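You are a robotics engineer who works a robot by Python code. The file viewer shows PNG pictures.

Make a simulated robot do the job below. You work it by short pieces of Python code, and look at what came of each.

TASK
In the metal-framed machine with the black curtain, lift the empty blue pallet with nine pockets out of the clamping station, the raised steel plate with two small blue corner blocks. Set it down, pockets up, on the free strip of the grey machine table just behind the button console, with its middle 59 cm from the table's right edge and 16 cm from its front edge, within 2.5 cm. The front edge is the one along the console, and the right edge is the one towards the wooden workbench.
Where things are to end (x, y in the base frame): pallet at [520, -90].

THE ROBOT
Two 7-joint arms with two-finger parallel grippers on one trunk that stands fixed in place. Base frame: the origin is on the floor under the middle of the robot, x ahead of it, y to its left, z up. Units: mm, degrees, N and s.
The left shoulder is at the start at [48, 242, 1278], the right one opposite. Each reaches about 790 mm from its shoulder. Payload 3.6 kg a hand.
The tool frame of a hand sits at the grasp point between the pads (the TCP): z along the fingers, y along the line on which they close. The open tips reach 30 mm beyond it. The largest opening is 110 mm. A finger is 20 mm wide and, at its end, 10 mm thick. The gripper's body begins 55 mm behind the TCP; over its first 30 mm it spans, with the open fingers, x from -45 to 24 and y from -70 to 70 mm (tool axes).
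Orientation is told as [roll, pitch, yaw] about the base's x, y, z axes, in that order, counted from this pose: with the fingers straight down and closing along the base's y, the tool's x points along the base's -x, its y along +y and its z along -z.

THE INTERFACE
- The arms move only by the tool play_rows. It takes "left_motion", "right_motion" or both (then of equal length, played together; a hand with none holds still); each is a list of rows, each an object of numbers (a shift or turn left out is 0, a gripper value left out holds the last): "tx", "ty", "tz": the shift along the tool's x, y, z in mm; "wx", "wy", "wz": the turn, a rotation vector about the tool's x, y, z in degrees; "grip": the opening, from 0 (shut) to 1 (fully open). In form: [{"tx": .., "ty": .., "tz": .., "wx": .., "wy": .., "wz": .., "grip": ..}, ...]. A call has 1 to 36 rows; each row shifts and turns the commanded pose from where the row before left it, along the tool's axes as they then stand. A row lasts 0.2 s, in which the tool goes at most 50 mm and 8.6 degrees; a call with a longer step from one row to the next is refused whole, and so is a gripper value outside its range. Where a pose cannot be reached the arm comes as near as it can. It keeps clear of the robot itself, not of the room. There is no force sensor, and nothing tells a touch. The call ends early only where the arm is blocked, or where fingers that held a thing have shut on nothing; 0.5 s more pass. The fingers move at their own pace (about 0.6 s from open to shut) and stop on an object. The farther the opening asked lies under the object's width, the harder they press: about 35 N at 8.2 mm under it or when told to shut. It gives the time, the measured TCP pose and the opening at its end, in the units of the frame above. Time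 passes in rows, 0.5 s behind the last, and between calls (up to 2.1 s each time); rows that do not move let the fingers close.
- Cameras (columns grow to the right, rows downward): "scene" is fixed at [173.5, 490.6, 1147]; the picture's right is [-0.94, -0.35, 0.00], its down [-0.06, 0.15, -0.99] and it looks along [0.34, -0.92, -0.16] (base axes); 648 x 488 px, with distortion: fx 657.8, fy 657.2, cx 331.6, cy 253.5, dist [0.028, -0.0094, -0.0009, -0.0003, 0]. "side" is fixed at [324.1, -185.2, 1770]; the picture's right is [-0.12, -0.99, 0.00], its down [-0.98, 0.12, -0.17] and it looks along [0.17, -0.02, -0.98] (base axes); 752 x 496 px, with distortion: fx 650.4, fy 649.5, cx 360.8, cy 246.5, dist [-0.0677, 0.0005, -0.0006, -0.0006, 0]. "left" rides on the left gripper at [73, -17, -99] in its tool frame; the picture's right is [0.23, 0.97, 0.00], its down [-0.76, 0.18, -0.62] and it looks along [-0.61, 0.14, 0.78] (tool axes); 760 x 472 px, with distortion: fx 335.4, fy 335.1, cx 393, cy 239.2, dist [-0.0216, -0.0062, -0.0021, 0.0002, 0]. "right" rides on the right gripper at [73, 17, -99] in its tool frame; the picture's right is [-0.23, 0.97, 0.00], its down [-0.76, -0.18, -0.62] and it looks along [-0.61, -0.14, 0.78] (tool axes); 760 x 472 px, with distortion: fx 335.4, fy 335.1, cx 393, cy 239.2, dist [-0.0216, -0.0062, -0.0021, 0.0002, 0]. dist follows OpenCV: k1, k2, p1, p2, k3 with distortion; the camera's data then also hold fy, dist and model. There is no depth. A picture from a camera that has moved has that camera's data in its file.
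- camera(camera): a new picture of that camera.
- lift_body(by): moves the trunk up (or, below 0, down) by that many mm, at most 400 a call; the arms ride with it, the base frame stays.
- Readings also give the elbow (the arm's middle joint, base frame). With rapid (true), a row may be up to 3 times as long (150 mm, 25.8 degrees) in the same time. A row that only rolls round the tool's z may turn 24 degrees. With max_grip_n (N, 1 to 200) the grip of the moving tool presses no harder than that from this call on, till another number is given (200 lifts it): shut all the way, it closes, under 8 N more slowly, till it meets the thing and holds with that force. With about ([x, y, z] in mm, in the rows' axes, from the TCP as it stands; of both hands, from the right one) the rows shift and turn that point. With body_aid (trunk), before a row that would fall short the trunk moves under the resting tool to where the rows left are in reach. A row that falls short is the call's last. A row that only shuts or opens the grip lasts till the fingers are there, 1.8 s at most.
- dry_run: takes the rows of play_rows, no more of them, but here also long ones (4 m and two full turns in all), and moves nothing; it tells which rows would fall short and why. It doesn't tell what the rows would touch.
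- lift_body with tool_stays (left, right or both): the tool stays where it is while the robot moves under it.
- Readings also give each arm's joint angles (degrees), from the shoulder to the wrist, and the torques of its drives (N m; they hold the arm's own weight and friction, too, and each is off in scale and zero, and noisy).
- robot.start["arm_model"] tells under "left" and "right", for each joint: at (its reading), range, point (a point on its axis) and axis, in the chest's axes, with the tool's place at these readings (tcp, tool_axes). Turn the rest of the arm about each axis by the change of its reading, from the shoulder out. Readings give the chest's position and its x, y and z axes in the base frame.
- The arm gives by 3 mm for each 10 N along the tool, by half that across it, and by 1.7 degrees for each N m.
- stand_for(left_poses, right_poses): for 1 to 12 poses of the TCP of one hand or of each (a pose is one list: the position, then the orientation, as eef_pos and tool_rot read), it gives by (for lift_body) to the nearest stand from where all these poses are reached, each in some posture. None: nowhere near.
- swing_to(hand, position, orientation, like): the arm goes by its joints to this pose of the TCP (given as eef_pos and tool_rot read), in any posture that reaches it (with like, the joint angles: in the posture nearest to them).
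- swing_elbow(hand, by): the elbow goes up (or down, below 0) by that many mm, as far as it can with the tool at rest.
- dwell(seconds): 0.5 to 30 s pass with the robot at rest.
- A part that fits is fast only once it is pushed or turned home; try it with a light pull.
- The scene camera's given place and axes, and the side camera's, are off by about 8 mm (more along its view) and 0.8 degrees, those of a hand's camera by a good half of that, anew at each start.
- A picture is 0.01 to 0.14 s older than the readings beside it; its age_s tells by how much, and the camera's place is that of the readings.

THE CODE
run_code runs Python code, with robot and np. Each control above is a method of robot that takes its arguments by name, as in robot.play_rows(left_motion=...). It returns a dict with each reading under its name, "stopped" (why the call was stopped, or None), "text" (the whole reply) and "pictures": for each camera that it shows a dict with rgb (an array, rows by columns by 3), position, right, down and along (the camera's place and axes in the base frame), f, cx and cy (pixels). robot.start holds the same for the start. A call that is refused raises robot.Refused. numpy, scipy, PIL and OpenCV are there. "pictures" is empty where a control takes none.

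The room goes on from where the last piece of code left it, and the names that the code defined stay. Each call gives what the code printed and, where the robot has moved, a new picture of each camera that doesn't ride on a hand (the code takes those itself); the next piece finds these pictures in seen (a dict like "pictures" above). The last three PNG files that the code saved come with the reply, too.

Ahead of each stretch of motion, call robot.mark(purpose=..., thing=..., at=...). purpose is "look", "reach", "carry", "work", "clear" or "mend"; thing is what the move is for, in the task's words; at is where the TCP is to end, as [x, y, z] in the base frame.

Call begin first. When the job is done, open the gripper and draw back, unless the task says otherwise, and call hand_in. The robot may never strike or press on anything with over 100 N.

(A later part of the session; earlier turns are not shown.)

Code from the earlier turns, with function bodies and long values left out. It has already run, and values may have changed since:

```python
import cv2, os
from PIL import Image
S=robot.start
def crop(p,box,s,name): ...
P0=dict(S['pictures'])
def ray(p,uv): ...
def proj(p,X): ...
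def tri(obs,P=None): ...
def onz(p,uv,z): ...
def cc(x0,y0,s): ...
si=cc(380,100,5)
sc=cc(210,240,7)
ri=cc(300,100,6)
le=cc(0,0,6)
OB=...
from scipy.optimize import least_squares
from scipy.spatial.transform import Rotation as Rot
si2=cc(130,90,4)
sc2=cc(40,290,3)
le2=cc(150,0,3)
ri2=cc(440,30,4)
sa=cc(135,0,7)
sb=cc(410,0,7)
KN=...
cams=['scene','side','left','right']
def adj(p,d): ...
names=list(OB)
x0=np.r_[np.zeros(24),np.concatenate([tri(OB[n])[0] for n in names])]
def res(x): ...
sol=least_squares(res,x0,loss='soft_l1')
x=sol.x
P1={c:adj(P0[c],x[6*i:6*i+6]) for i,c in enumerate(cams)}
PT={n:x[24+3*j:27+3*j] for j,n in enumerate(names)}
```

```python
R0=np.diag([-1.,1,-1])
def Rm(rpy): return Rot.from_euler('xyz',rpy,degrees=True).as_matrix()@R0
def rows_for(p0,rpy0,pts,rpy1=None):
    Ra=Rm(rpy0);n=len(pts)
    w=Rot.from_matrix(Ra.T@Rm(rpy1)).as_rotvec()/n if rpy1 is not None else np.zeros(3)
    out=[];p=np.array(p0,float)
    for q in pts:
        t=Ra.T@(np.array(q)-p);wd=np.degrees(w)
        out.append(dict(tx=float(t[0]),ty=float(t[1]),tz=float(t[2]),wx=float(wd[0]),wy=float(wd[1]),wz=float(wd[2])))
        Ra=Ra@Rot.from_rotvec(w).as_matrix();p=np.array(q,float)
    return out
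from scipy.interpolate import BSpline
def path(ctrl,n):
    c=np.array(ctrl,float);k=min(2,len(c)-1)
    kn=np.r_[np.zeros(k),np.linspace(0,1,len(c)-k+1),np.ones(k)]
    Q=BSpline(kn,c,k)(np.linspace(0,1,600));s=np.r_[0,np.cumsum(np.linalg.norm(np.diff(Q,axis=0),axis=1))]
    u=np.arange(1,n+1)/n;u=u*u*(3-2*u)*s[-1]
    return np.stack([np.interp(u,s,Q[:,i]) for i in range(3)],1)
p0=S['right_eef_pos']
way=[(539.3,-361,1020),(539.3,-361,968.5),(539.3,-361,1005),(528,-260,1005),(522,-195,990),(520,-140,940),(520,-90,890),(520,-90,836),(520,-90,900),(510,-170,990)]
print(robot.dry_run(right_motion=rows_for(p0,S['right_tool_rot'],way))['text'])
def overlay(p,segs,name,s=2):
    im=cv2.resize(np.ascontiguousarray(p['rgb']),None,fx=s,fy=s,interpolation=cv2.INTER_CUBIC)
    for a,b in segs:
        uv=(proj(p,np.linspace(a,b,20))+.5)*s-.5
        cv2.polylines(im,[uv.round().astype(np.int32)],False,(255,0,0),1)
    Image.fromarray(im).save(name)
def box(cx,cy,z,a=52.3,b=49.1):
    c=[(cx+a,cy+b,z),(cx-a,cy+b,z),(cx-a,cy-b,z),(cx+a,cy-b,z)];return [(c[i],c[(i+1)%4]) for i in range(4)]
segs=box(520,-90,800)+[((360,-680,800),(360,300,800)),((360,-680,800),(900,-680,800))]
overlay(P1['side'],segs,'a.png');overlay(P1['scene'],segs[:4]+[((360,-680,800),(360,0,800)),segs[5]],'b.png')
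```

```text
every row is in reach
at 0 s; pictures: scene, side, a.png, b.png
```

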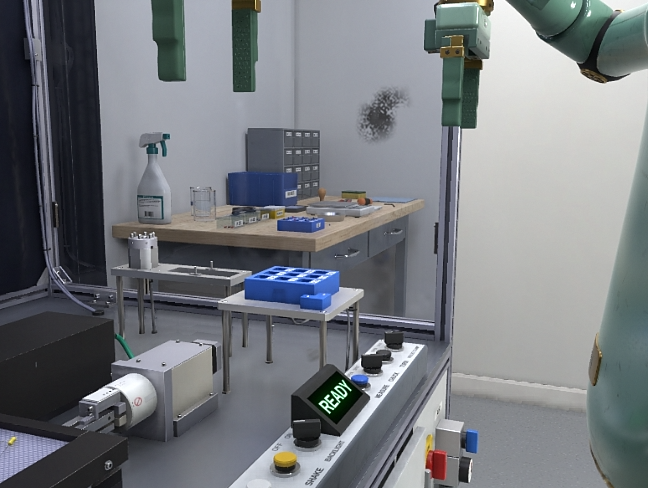

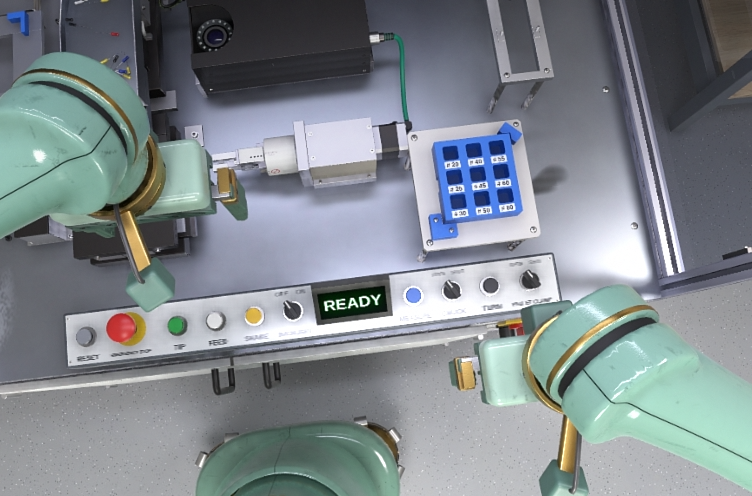

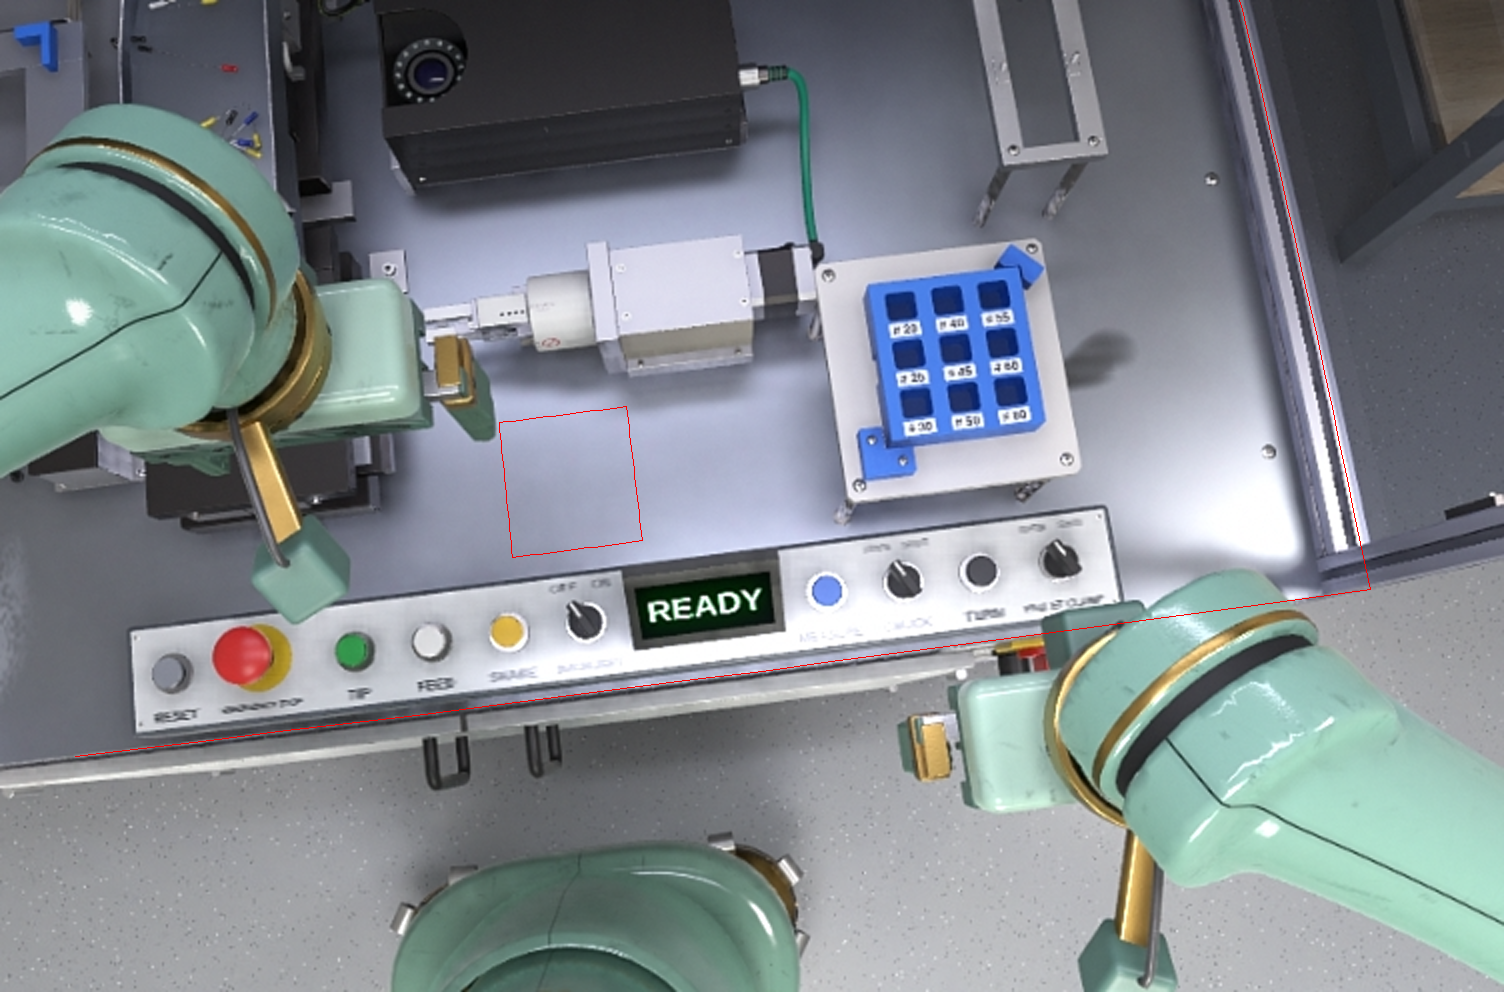

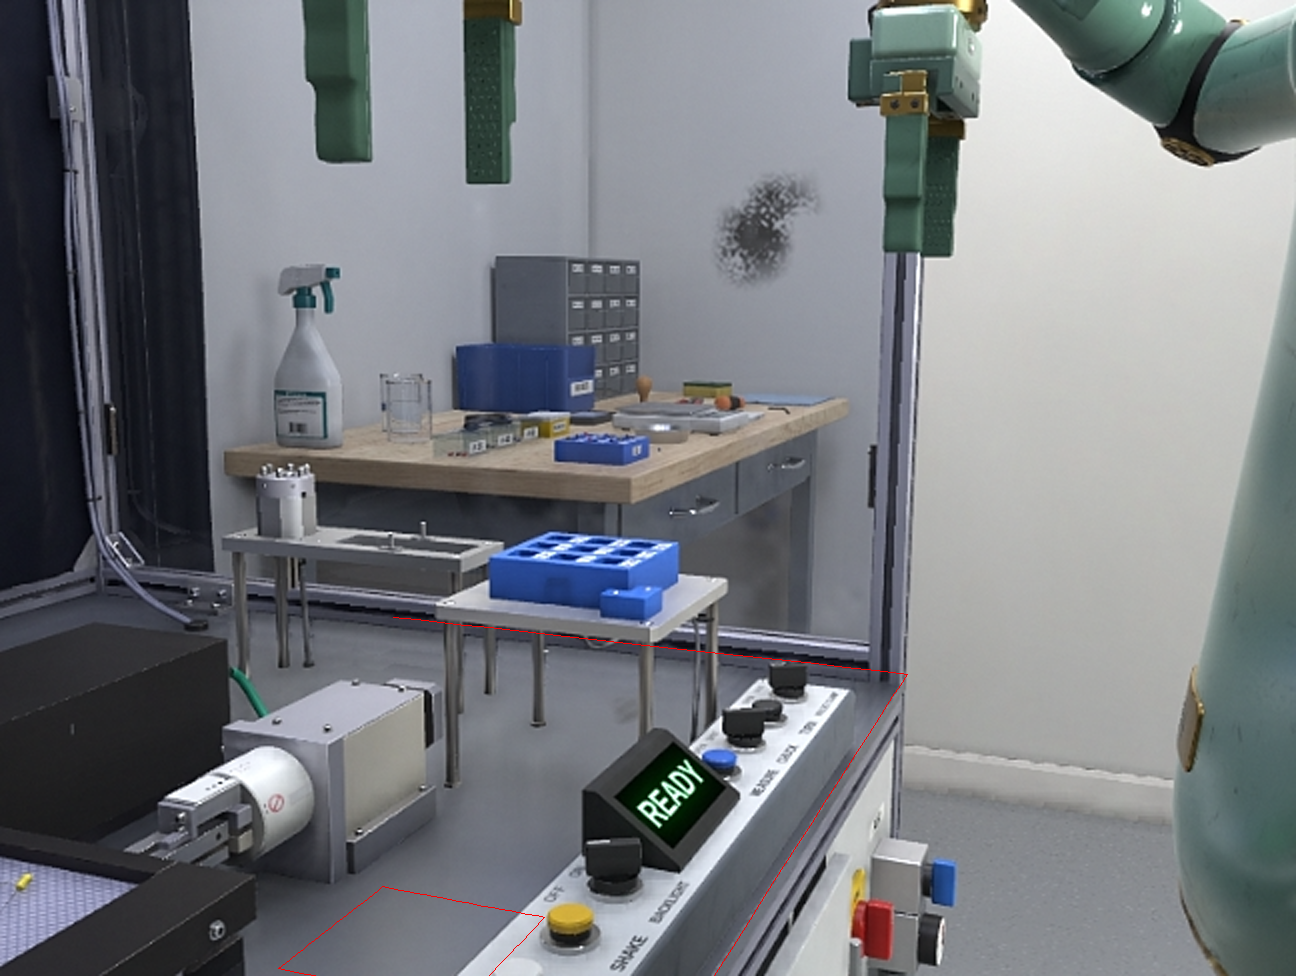

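```python
pts=path([p0,(450,-352,1160),(539.3,-361,1085),(539.3,-361,1015)],13)
rows=rows_for(p0,S['right_tool_rot'],pts,[0,0,-0.3])
print(max(np.linalg.norm([r['tx'],r['ty'],r['tz']]) for r in rows))
d=robot.dry_run(right_motion=rows)['text'];print(d)
if 'every row' in d:
    robot.mark(purpose='reach',thing='blue pallet',at=[539.3,-361,968.5])
    r=robot.play_rows(right_motion=rows);print(r['text'])
    H=r['pictures'].get('right') or robot.camera(camera='right')['pictures']['right']
    H1=adj(H,x[18:24]);overlay(H1,box(539.3,-361,962.5),'a.png')
```

```text
37.62238565449784
every row is in reach
clock: 3.1
left_eef_pos: [473.5, -34.3, 1227.4]
left_tool_rot: [-0.1, 0.0, -0.1]
left_opening: 110.0
left_joint angles: [111.2, 1.7, -87.9, 69.8, 146.7, -121.4, 111.2]
left_joint torques: [16.78, 2.32, 7.14, 0.74, -0.02, -0.12, 0.16]
left_elbow: [345.0, 221.4, 1370.5]
right_eef_pos: [541.3, -360.0, 1012.4]
right_tool_rot: [0.2, 0.0, -0.4]
right_opening: 110.0
right_joint angles: [64.2, 44.0, -51.8, 74.8, 107.5, -122.5, 64.3]
right_joint torques: [15.65, 4.76, 6.6, 2.08, -0.03, 0.02, -0.03]
right_elbow: [262.7, -443.2, 1169.6]
right joints allow a turn about the tool's z of: [110.0, -240.0]
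trunk travel left (down, up): [-393.0, 370.0]
chest position: [28.9, -0.0, 1279.4]
chest axes: [[0.997, 0.0, -0.078], [0.0, 1.0, 0.0001], [0.078, -0.0001, 0.997]]
at 3 s; pictures: scene, side, a.png
```

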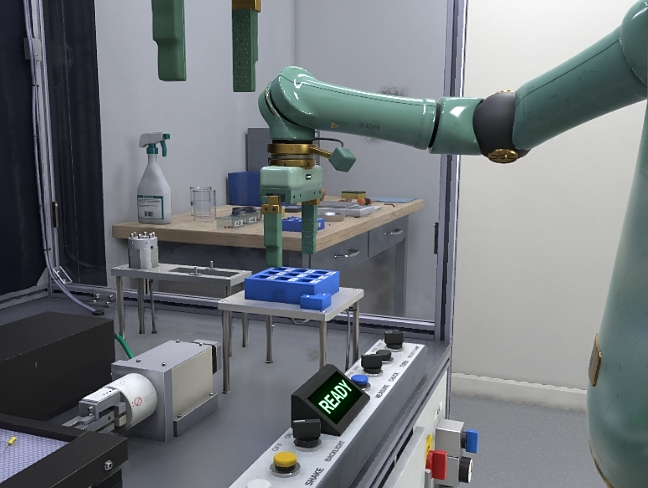

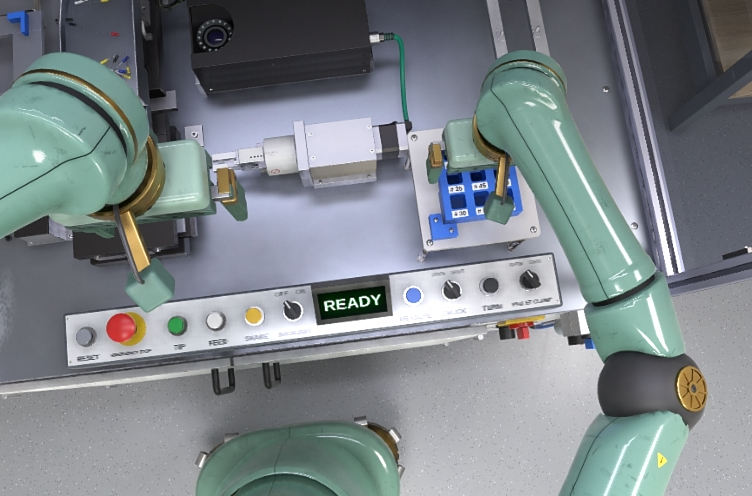

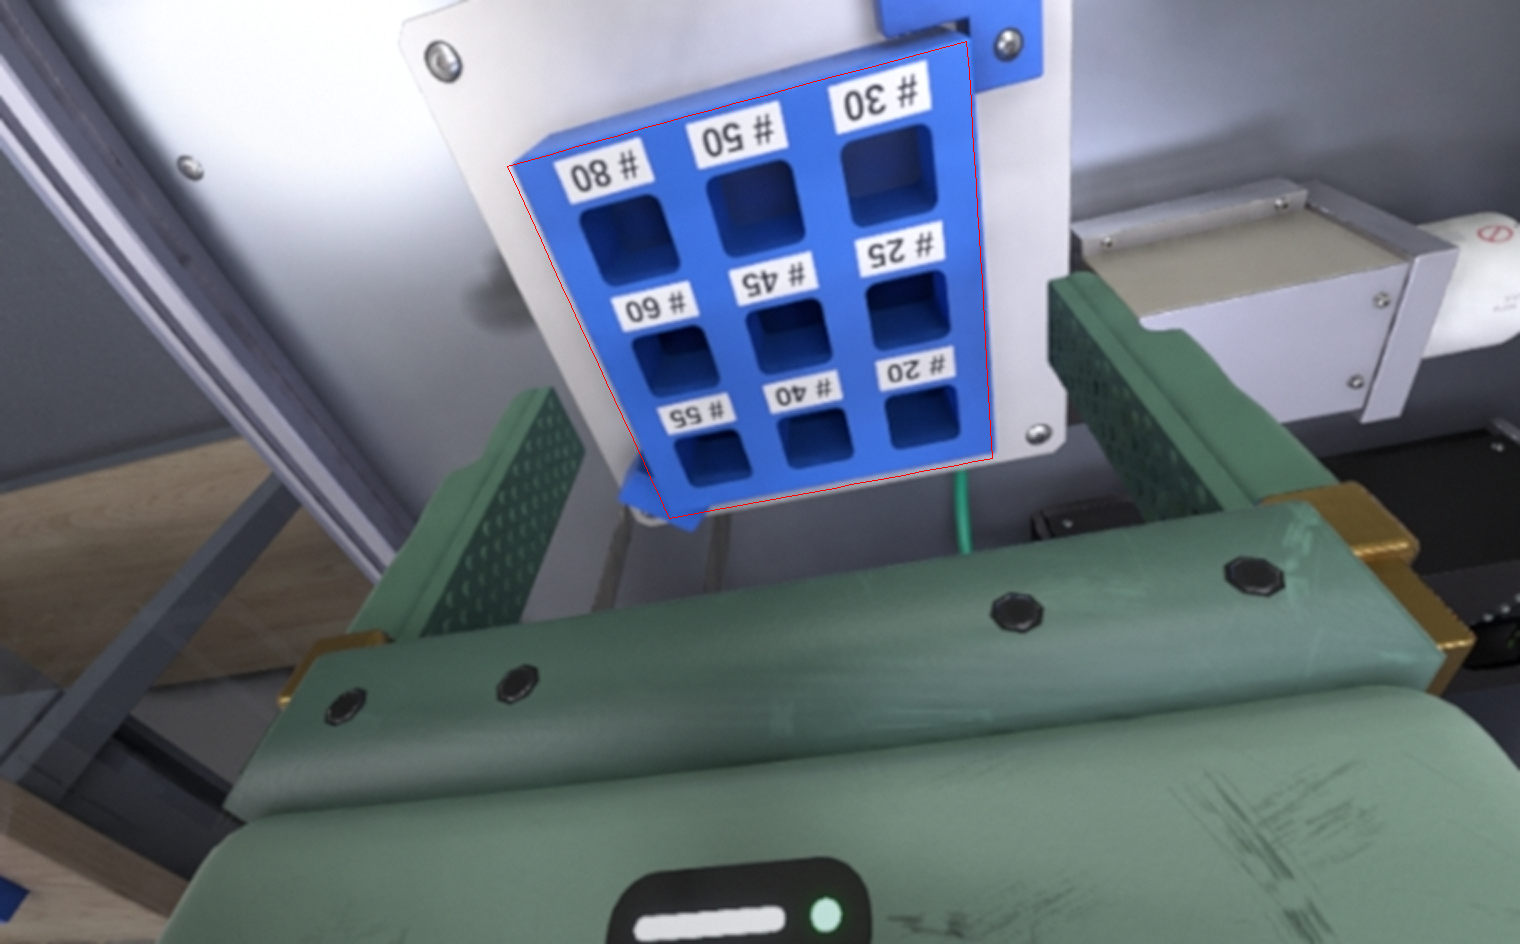

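```python
c=robot.camera(camera='right');print(c['text']);print(r['pictures'].keys(),H['position'],c['pictures']['right']['position'])
H2=adj(c['pictures']['right'],x[18:24])
h=cc(0,0,2)
for uv in [(511,167),(969,41),(995,456),(672,515)]: print(onz(H1,h(*uv),962.5))
crop(seen['scene'],(230,180,370,320),7,'a.png')
```

```text
taken
dict_keys([]) [ 468.  -341.8 1112.1] [ 468.  -341.8 1112.1]
[ 487.4 -409.3  962.5]
[ 487.1 -311.4  962.5]
[ 591.  -311.1  962.5]
[ 590.6 -408.9  962.5]
at 3 s; pictures: a.png
```

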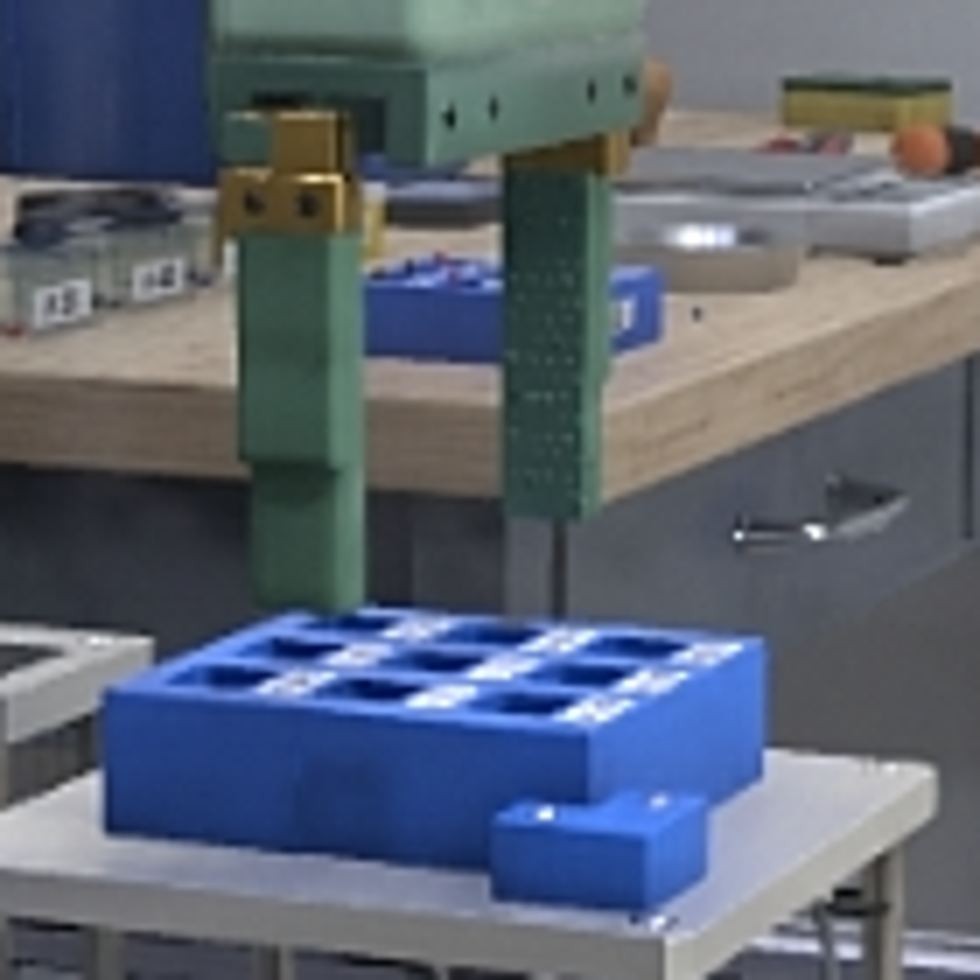

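```python
p=r['right_eef_pos']
rows=rows_for(p,r['right_tool_rot'],path([p,(539.5,-360.2,968.5)],5),[0.1,0,-0.1])
robot.mark(purpose='reach',thing='blue pallet',at=[539.5,-360.2,968.5])
r=robot.play_rows(right_motion=rows+[{'grip':0}],max_grip_n=30);print(r['text'])
G=r
H=robot.camera(camera='right')['pictures']['right'];HG=H
overlay(adj(H,x[18:24]),box(539,-360.2,962.5),'a.png')
crop(robot.camera(camera='scene')['pictures']['scene'],(230,200,370,330),7,'b.png')
```

```text
clock: 5.5
left_eef_pos: [473.5, -34.4, 1227.4]
left_tool_rot: [-0.1, 0.0, -0.1]
left_opening: 110.0
left_joint angles: [111.2, 1.7, -87.9, 69.8, 146.7, -121.4, 111.2]
left_joint torques: [17.19, 2.78, 7.26, -0.16, 0.09, -0.2, 0.15]
left_elbow: [345.0, 221.4, 1370.5]
right_eef_pos: [538.0, -360.3, 970.7]
right_tool_rot: [-0.3, -0.1, 0.1]
right_opening: 99.6
right_joint angles: [59.6, 42.7, -51.4, 73.0, 100.7, -115.9, 59.0]
right_joint torques: [16.68, 4.24, 6.51, 1.53, -0.07, -0.09, -0.01]
right_elbow: [257.0, -436.1, 1153.9]
right joints allow a turn about the tool's z of: [110.0, -230.0]
trunk travel left (down, up): [-393.0, 370.0]
chest position: [29.0, -0.1, 1279.4]
chest axes: [[0.997, 0.0, -0.078], [0.0, 1.0, 0.0002], [0.078, -0.0002, 0.997]]
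at 6 s; pictures: scene, side, a.png, b.png
```

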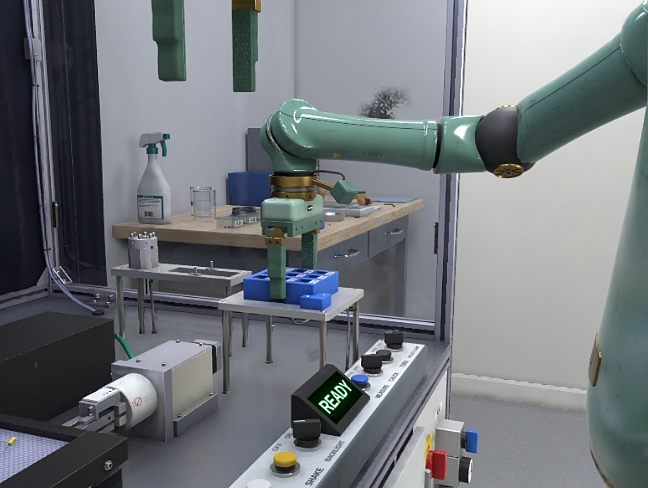

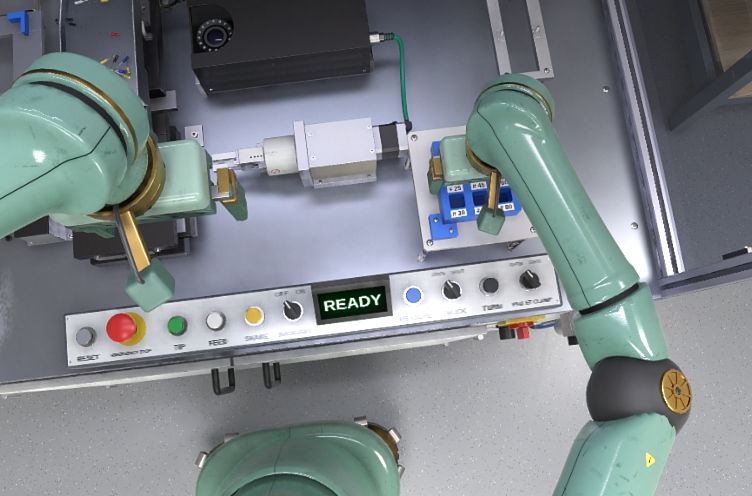

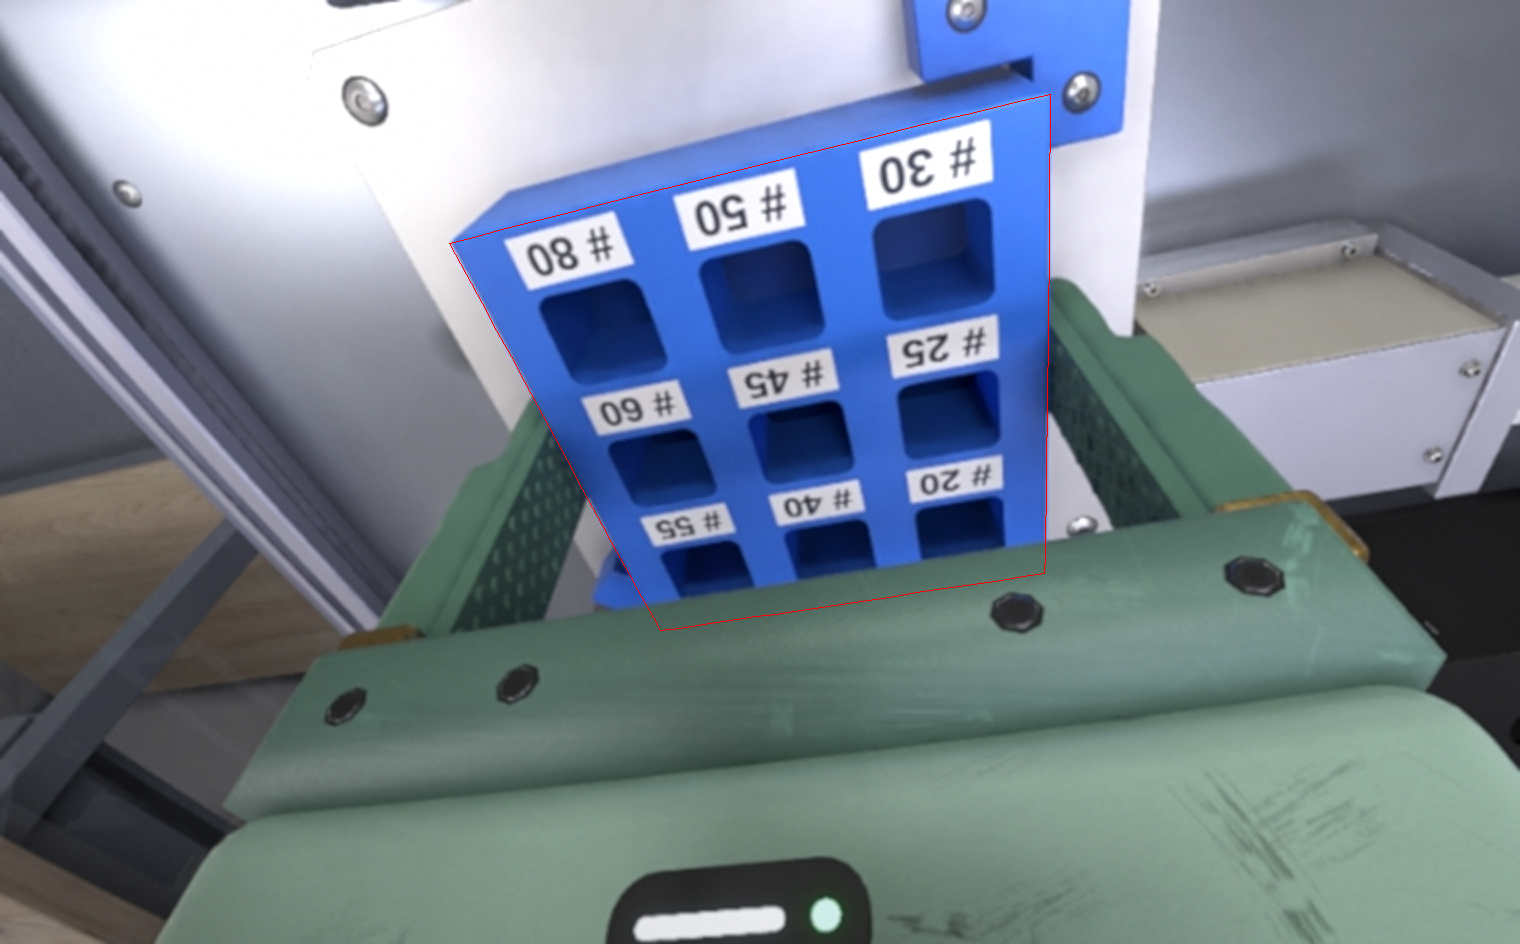

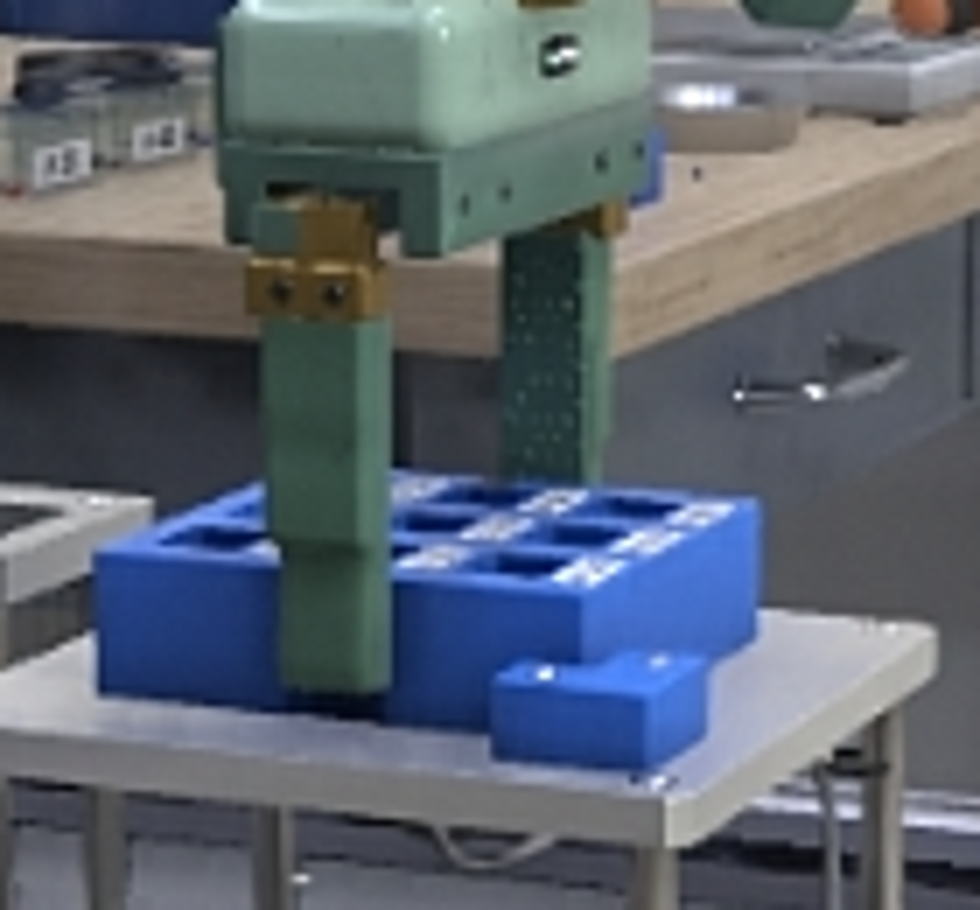

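```python
p=np.array(r['right_eef_pos'])
ctrl=[p,p+[0,0,25],p+[0,0,50],(530,-270,1016),(521,-182,1004),(519,-168,930),(519,-90,895),(519,-90,862)]
pts=path(ctrl,20);dense=path(ctrl,300)
def dbox(q,lo,hi): return np.linalg.norm(np.maximum(0,np.maximum(np.array(lo)-q,q-np.array(hi))))
def dbb(lo,hi,lo2,hi2): return np.linalg.norm(np.maximum(0,np.maximum(np.array(lo2)-hi,lo-np.array(hi2))))
for q in pts:
    print(q.round(0),'left',round(dbox(q+[0,0,190],(463,-108,1197),(484,40,1400))-55),'plate',round(dbb(q+[-52,-70,-38],q+[54,70,100],(455,-440,800),(622,-281,933))),'block',round(dbb(q+[-52,-70,-38],q+[54,70,100],(468,-326,930),(500,-293,949))))
rows=rows_for(p,r['right_tool_rot'],pts)
print(max(np.linalg.norm([a['tx'],a['ty'],a['tz']]) for a in rows),robot.dry_run(right_motion=rows)['text'])
```

```text
[ 538. -360.  974.] left 205 plate 3 block 0
[ 538. -360.  982.] left 204 plate 11 block 0
[ 538. -360.  994.] left 203 plate 23 block 7
[ 538. -359. 1011.] left 202 plate 40 block 24
[ 536. -341. 1018.] left 184 plate 47 block 31
[ 534. -318. 1018.] left 161 plate 47 block 31
[ 532. -292. 1017.] left 135 plate 46 block 30
[ 529. -265. 1015.] left 108 plate 44 block 28
[ 527. -236. 1011.] left 80 plate 40 block 24
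[ 524. -208. 1006.] left 52 plate 35 block 24
[ 521. -184.  989.] left 32 plate 32 block 39
[ 520. -174.  963.] left 32 plate 37 block 49
[ 519. -162.  938.] left 40 plate 49 block 61
[ 519. -144.  920.] left 45 plate 67 block 79
[ 519. -123.  910.] left 50 plate 88 block 100
[ 519. -106.  898.] left 59 plate 105 block 117
[519. -96. 885.] left 72 plate 115 block 127
[519. -91. 873.] left 84 plate 120 block 132
[519. -90. 865.] left 91 plate 121 block 133
[519. -90. 862.] left 94 plate 121 block 133
29.20400732269101 every row is in reach
at 6 s; pictures: scene, side
```

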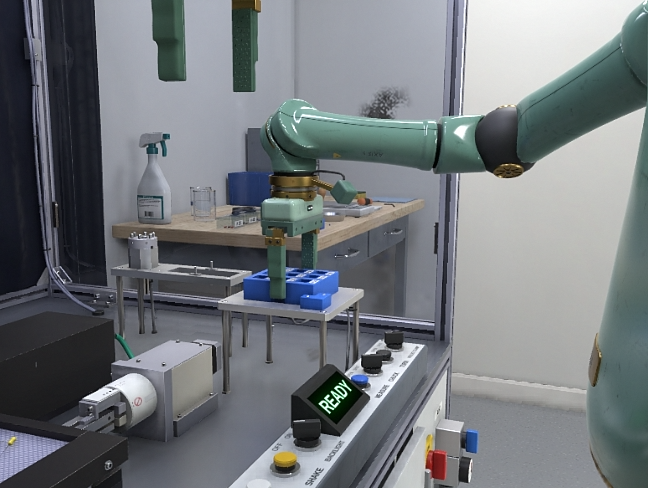

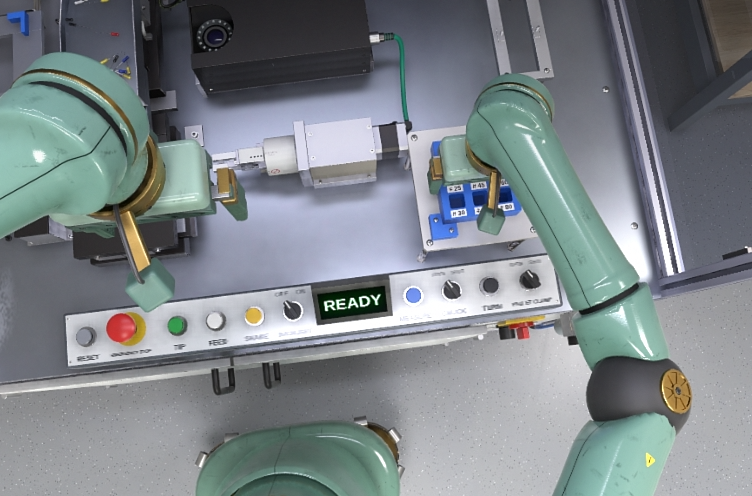

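```python
robot.mark(purpose='carry',thing='blue pallet',at=[519,-90,838])
r=robot.play_rows(right_motion=rows);print(r['text'])
H=robot.camera(camera='right')['pictures']['right'];HC=H
q=np.array(r['right_eef_pos'])
overlay(adj(H,x[18:24]),box(q[0]+1,q[1],q[2]-8.2),'a.png')
SC=robot.camera(camera='scene')['pictures']['scene']
crop(SC,(90,300,380,488),4,'b.png')
```

```text
clock: 9.7
left_eef_pos: [473.8, -34.4, 1227.1]
left_tool_rot: [-0.1, 0.0, -0.1]
left_opening: 110.0
left_joint angles: [111.1, 1.7, -87.9, 69.7, 146.6, -121.4, 111.1]
left_joint torques: [17.37, 2.93, 7.0, 0.18, 0.07, -0.13, 0.13]
left_elbow: [345.0, 221.4, 1370.5]
right_eef_pos: [521.2, -171.0, 956.3]
right_tool_rot: [0.0, 0.0, -0.2]
right_opening: 13.8
right_joint angles: [61.9, 26.5, -62.3, 80.8, 99.3, -117.9, 85.4]
right_joint torques: [16.26, 0.97, 6.54, 2.7, -0.04, 0.08, -0.09]
right_elbow: [300.2, -357.7, 1131.1]
right joints allow a turn about the tool's z of: [90.0, -260.0]
trunk travel left (down, up): [-392.0, 371.0]
chest position: [28.9, 0.1, 1279.4]
chest axes: [[0.997, 0.0, -0.078], [0.0, 1.0, 0.0001], [0.078, -0.0001, 0.997]]
stopped in row 13 (right hand): the held thing left the tool; the commanded pose is now the measured one
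at 10 s; pictures: scene, side, a.png, b.png
```

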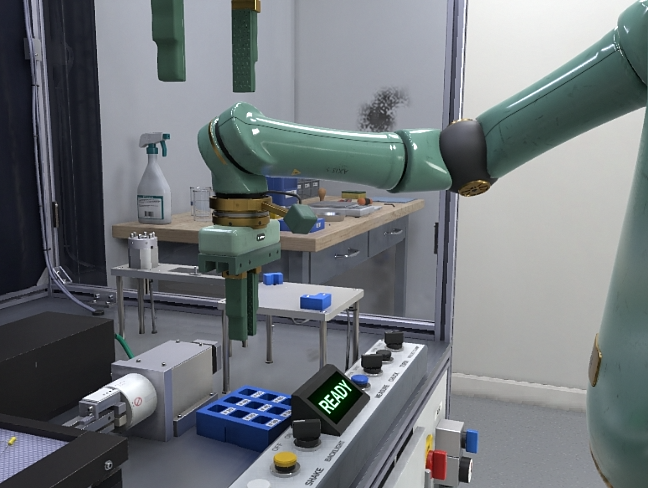

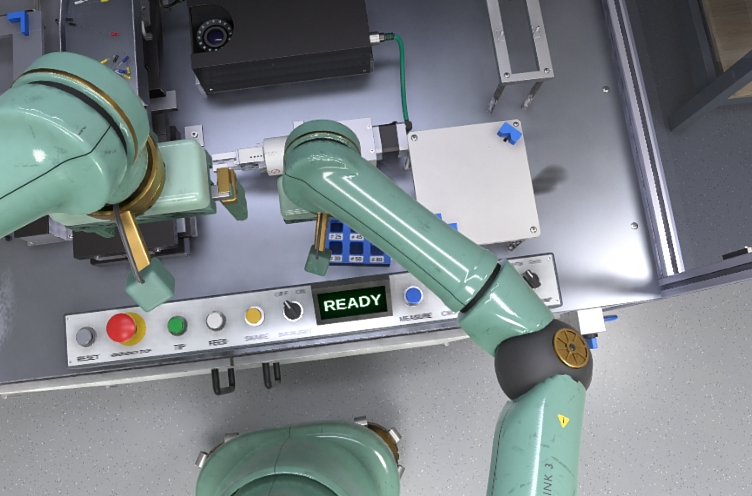

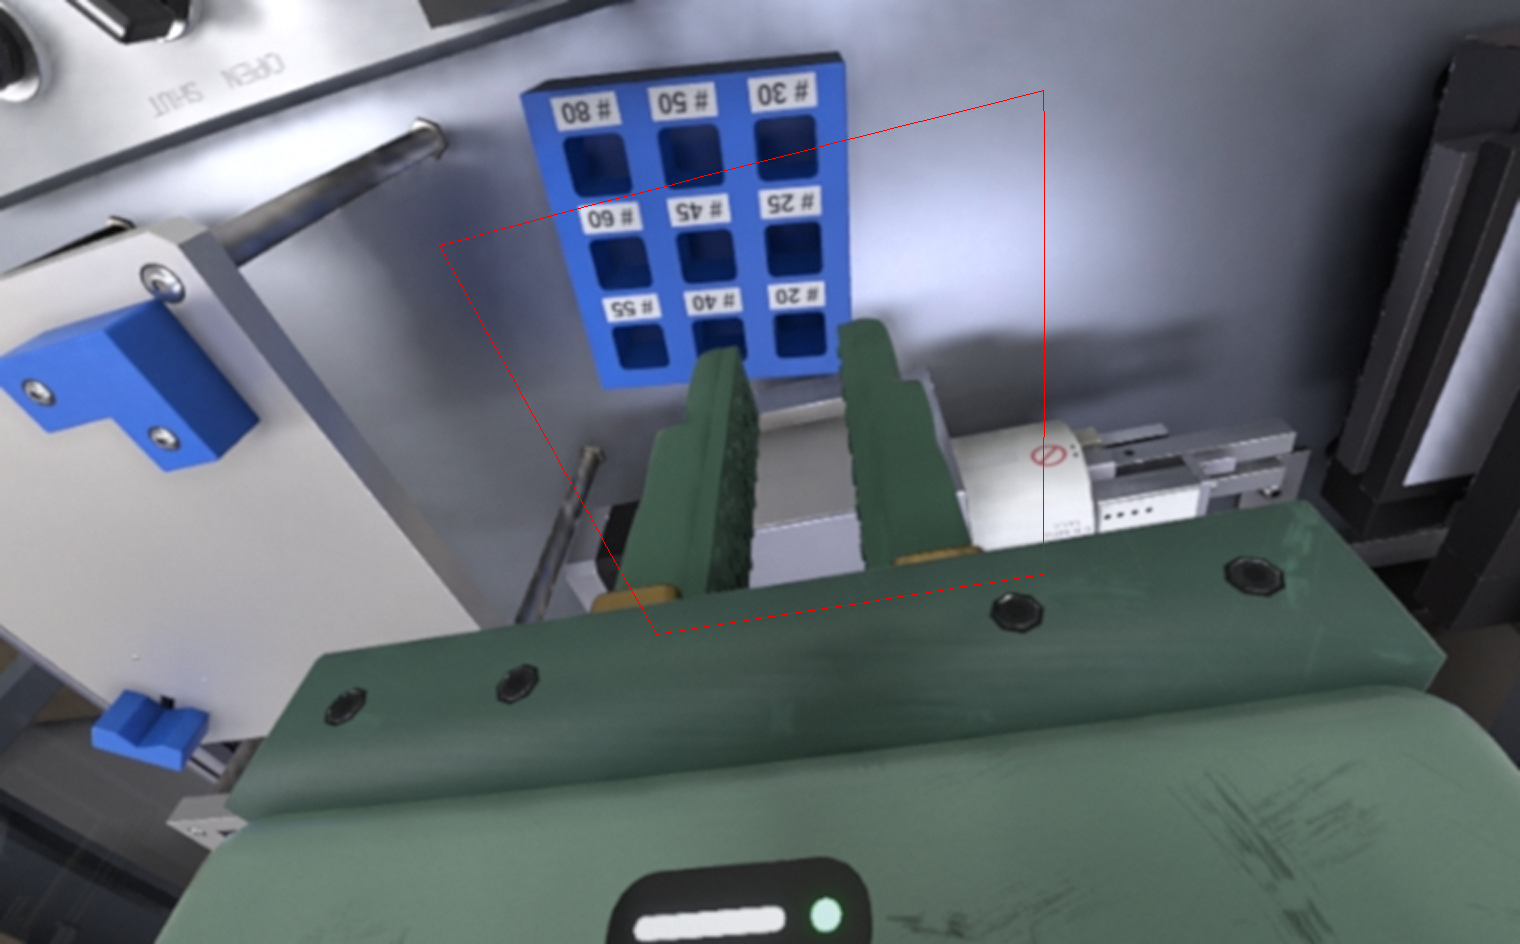

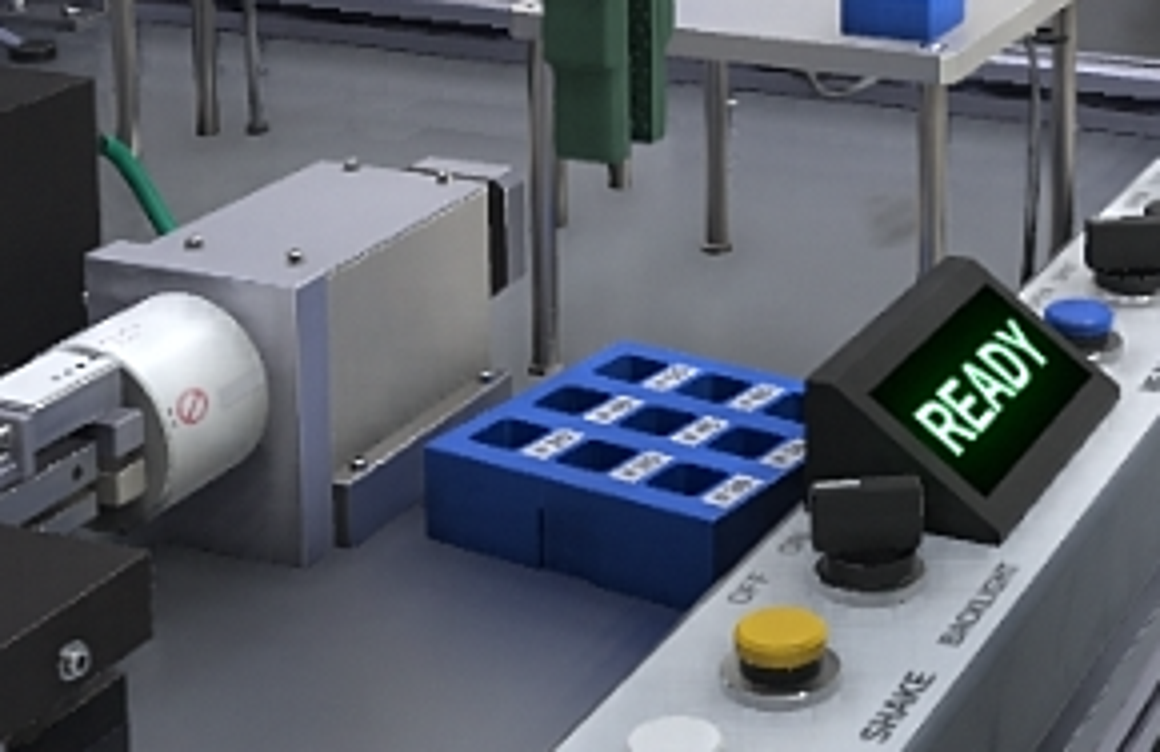

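```python
H=robot.camera(camera='right')['pictures']['right'];H3=adj(H,x[18:24])
SC=adj(robot.camera(camera='scene')['pictures']['scene'],x[0:6]);SI=adj(robot.camera(camera='side')['pictures']['side'],x[6:12])
PP=dict(right=H3,scene=SC,side=SI);s4=cc(90,300,4)
print('B',tri(dict(right=h(845,61),scene=s4(714,520)),PP))
print('D',tri(dict(right=h(603,388),scene=s4(624,340)),PP))
print('A',onz(SC,s4(425,447),830))
for uv in [(522,94),(845,61),(603,388)]: print(onz(H3,h(*uv),830))
print('plate edge',onz(H3,h(183,250),932.5),onz(H3,h(478,628),932.5),onz(P1['side'],si(140,175),932.5),onz(P1['side'],si(222,740),932.5))
print('leg',onz(H3,h(428,138),800),onz(H3,h(593,456),800))
print('cam',H['position'],proj(SC,H['position']))
crop(SC,(180,180,380,450),4,'a.png');crop(SI,(260,190,580,340),4,'b.png');crop(P0['side'],(430,290,640,496),5,'c.png')
```

```text
B (array([ 474.8, -144.5,  830.7]), [0.1, 0.1])
D (array([ 561.9, -257.2,  830.8]), [0.2, 0.2])
A [ 577.7 -159.9  830. ]
[ 460.3 -241.   830. ]
[ 474.8 -144.5  830. ]
[ 562.1 -257.6  830. ]
plate edge [ 461.6 -279.8  932.5] [ 578.2 -281.2  932.5] [ 616.1 -283.   932.5] [ 460.3 -282.5  932.5]
leg [ 466.8 -291.3  800. ] [ 611.6 -290.8  800. ]
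cam [ 448.1 -153.3 1054.5] [[293.1438624  232.62388144]]
at 10 s; pictures: a.png, b.png, c.png
```

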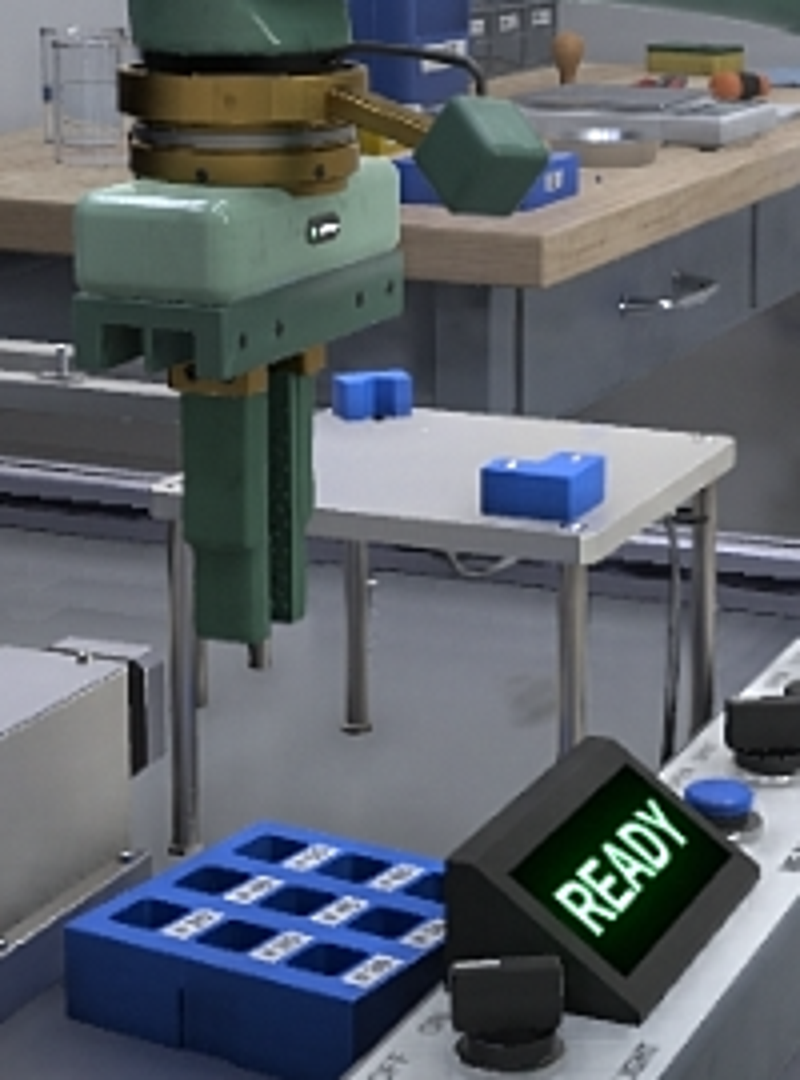

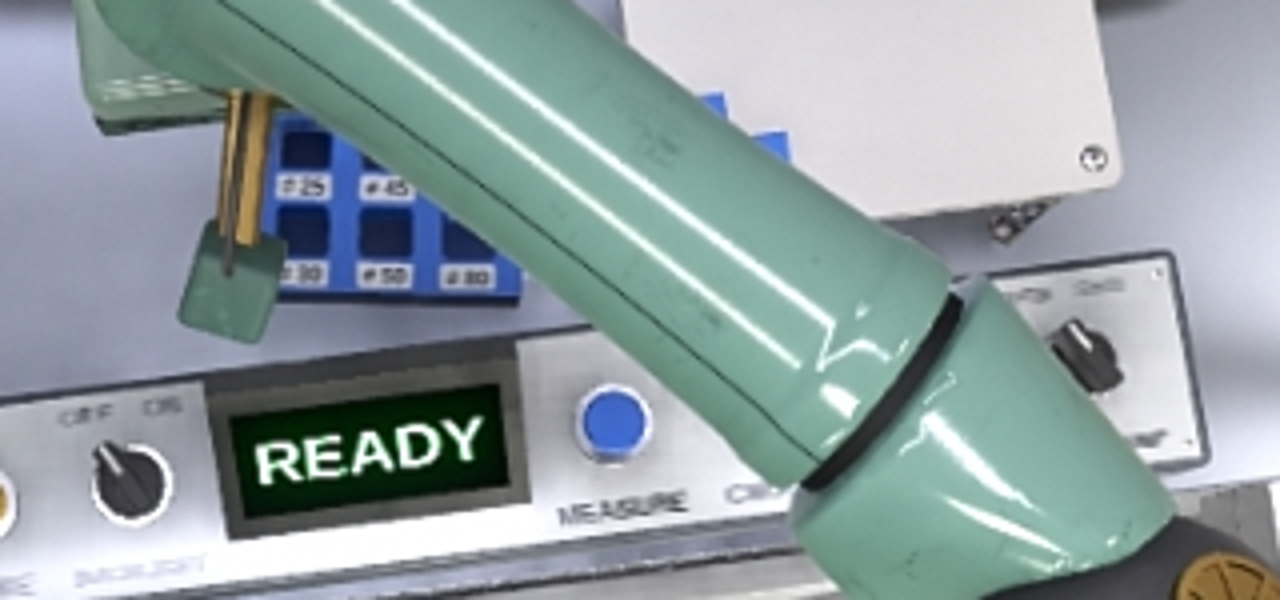

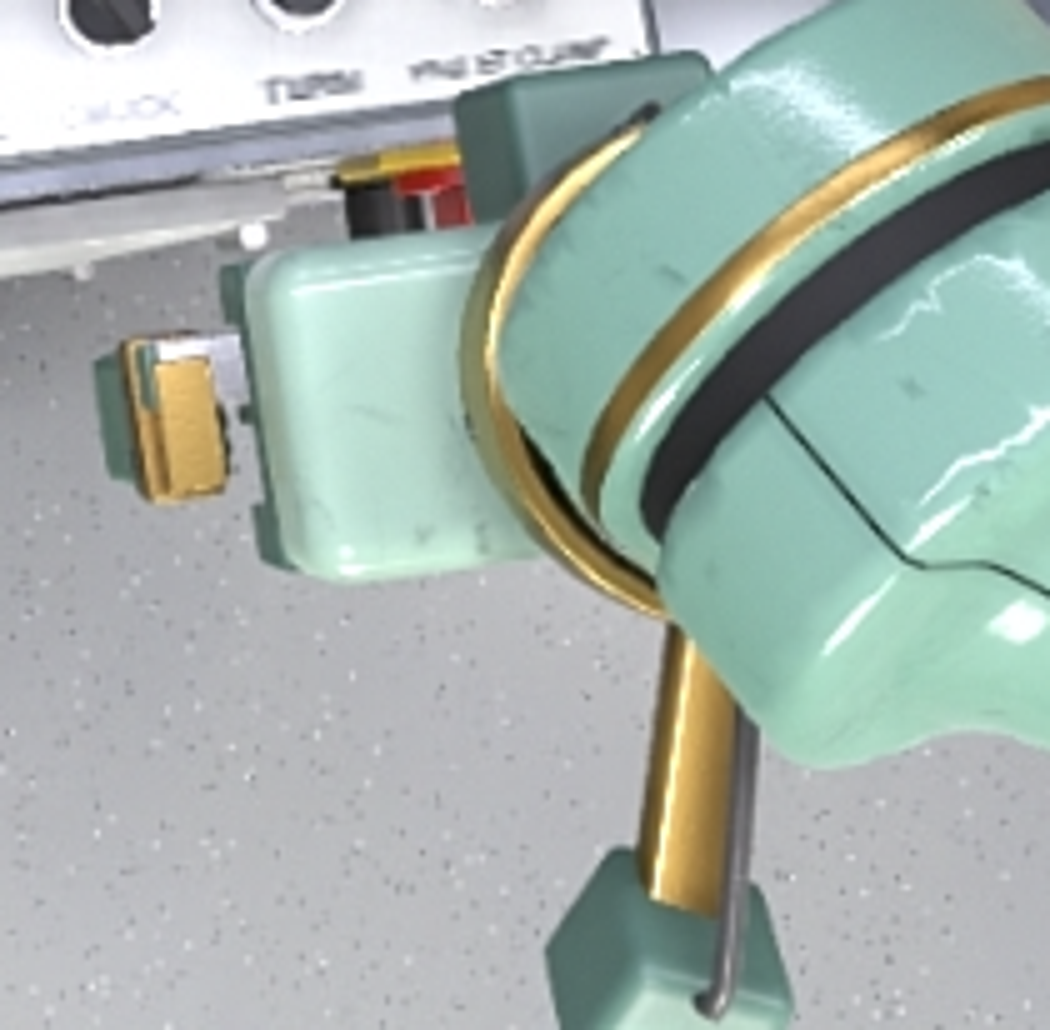

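```python
s5=cc(430,290,5);s6=cc(180,180,4);s7=cc(260,190,4)
T=np.array(S['right_eef_pos'])
for n,uv,dz in [('block',(122,342),45),('block',(145,502),45),('upper',(158,362),70),('finger',(94,360),0),('body',(220,268),55),('body',(262,565),55),('box',(456,95),60),('box',(510,80),90)]:
    print(n,onz(P1['side'],s5(*uv),T[2]+dz)-T)
print('display top',tri(dict(scene=s6(618,740),side=s7(519,370)),PP),tri(dict(scene=s6(478,866),side=s7(213,405)),PP))
print('cam body',tri(dict(scene=s6(482,155),side=s7(233,280)),PP))
for uv in [(455,212),(512,213),(549,155)]:
    o,d=ray(SC,s6(*uv));print(o+d*(-151-o[1])/d[1]-q)
o,d=ray(SC,s6(580,565));print('plate underside',o+d*(-282-o[1])/d[1])
# finger gap in the first grip
HGa=adj(HG,x[18:24]);crop(HG,(480,110,620,270),6,'a.png');crop(HG,(200,170,340,330),6,'b.png')
```

```text
block [12.6 70.9 45. ]
block [-12.7  70.9  45. ]
upper [ 9.2 69.3 70. ]
finger [ 9.5 70.   0. ]
body [22.  55.3 55. ]
body [-24.   55.7  55. ]
box [43.7 15.1 60. ]
box [43.4 14.3 90. ]
display top (array([ 427.9, -233.9,  883.6]), [1.2, 1.2]) (array([ 429.3, -128.8,  882.8]), [1.1, 1.1])
cam body (array([ 439.4, -150.9, 1070.6]), [0.3, 0.3])
[-74.41316539  20.          98.60196596]
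[-90.73176717  20.          99.28118679]
[-101.09450645   20.          115.15092274]
plate underside [ 460.15208872 -282.          922.5535245 ]
at 10 s; pictures: a.png, b.png
```

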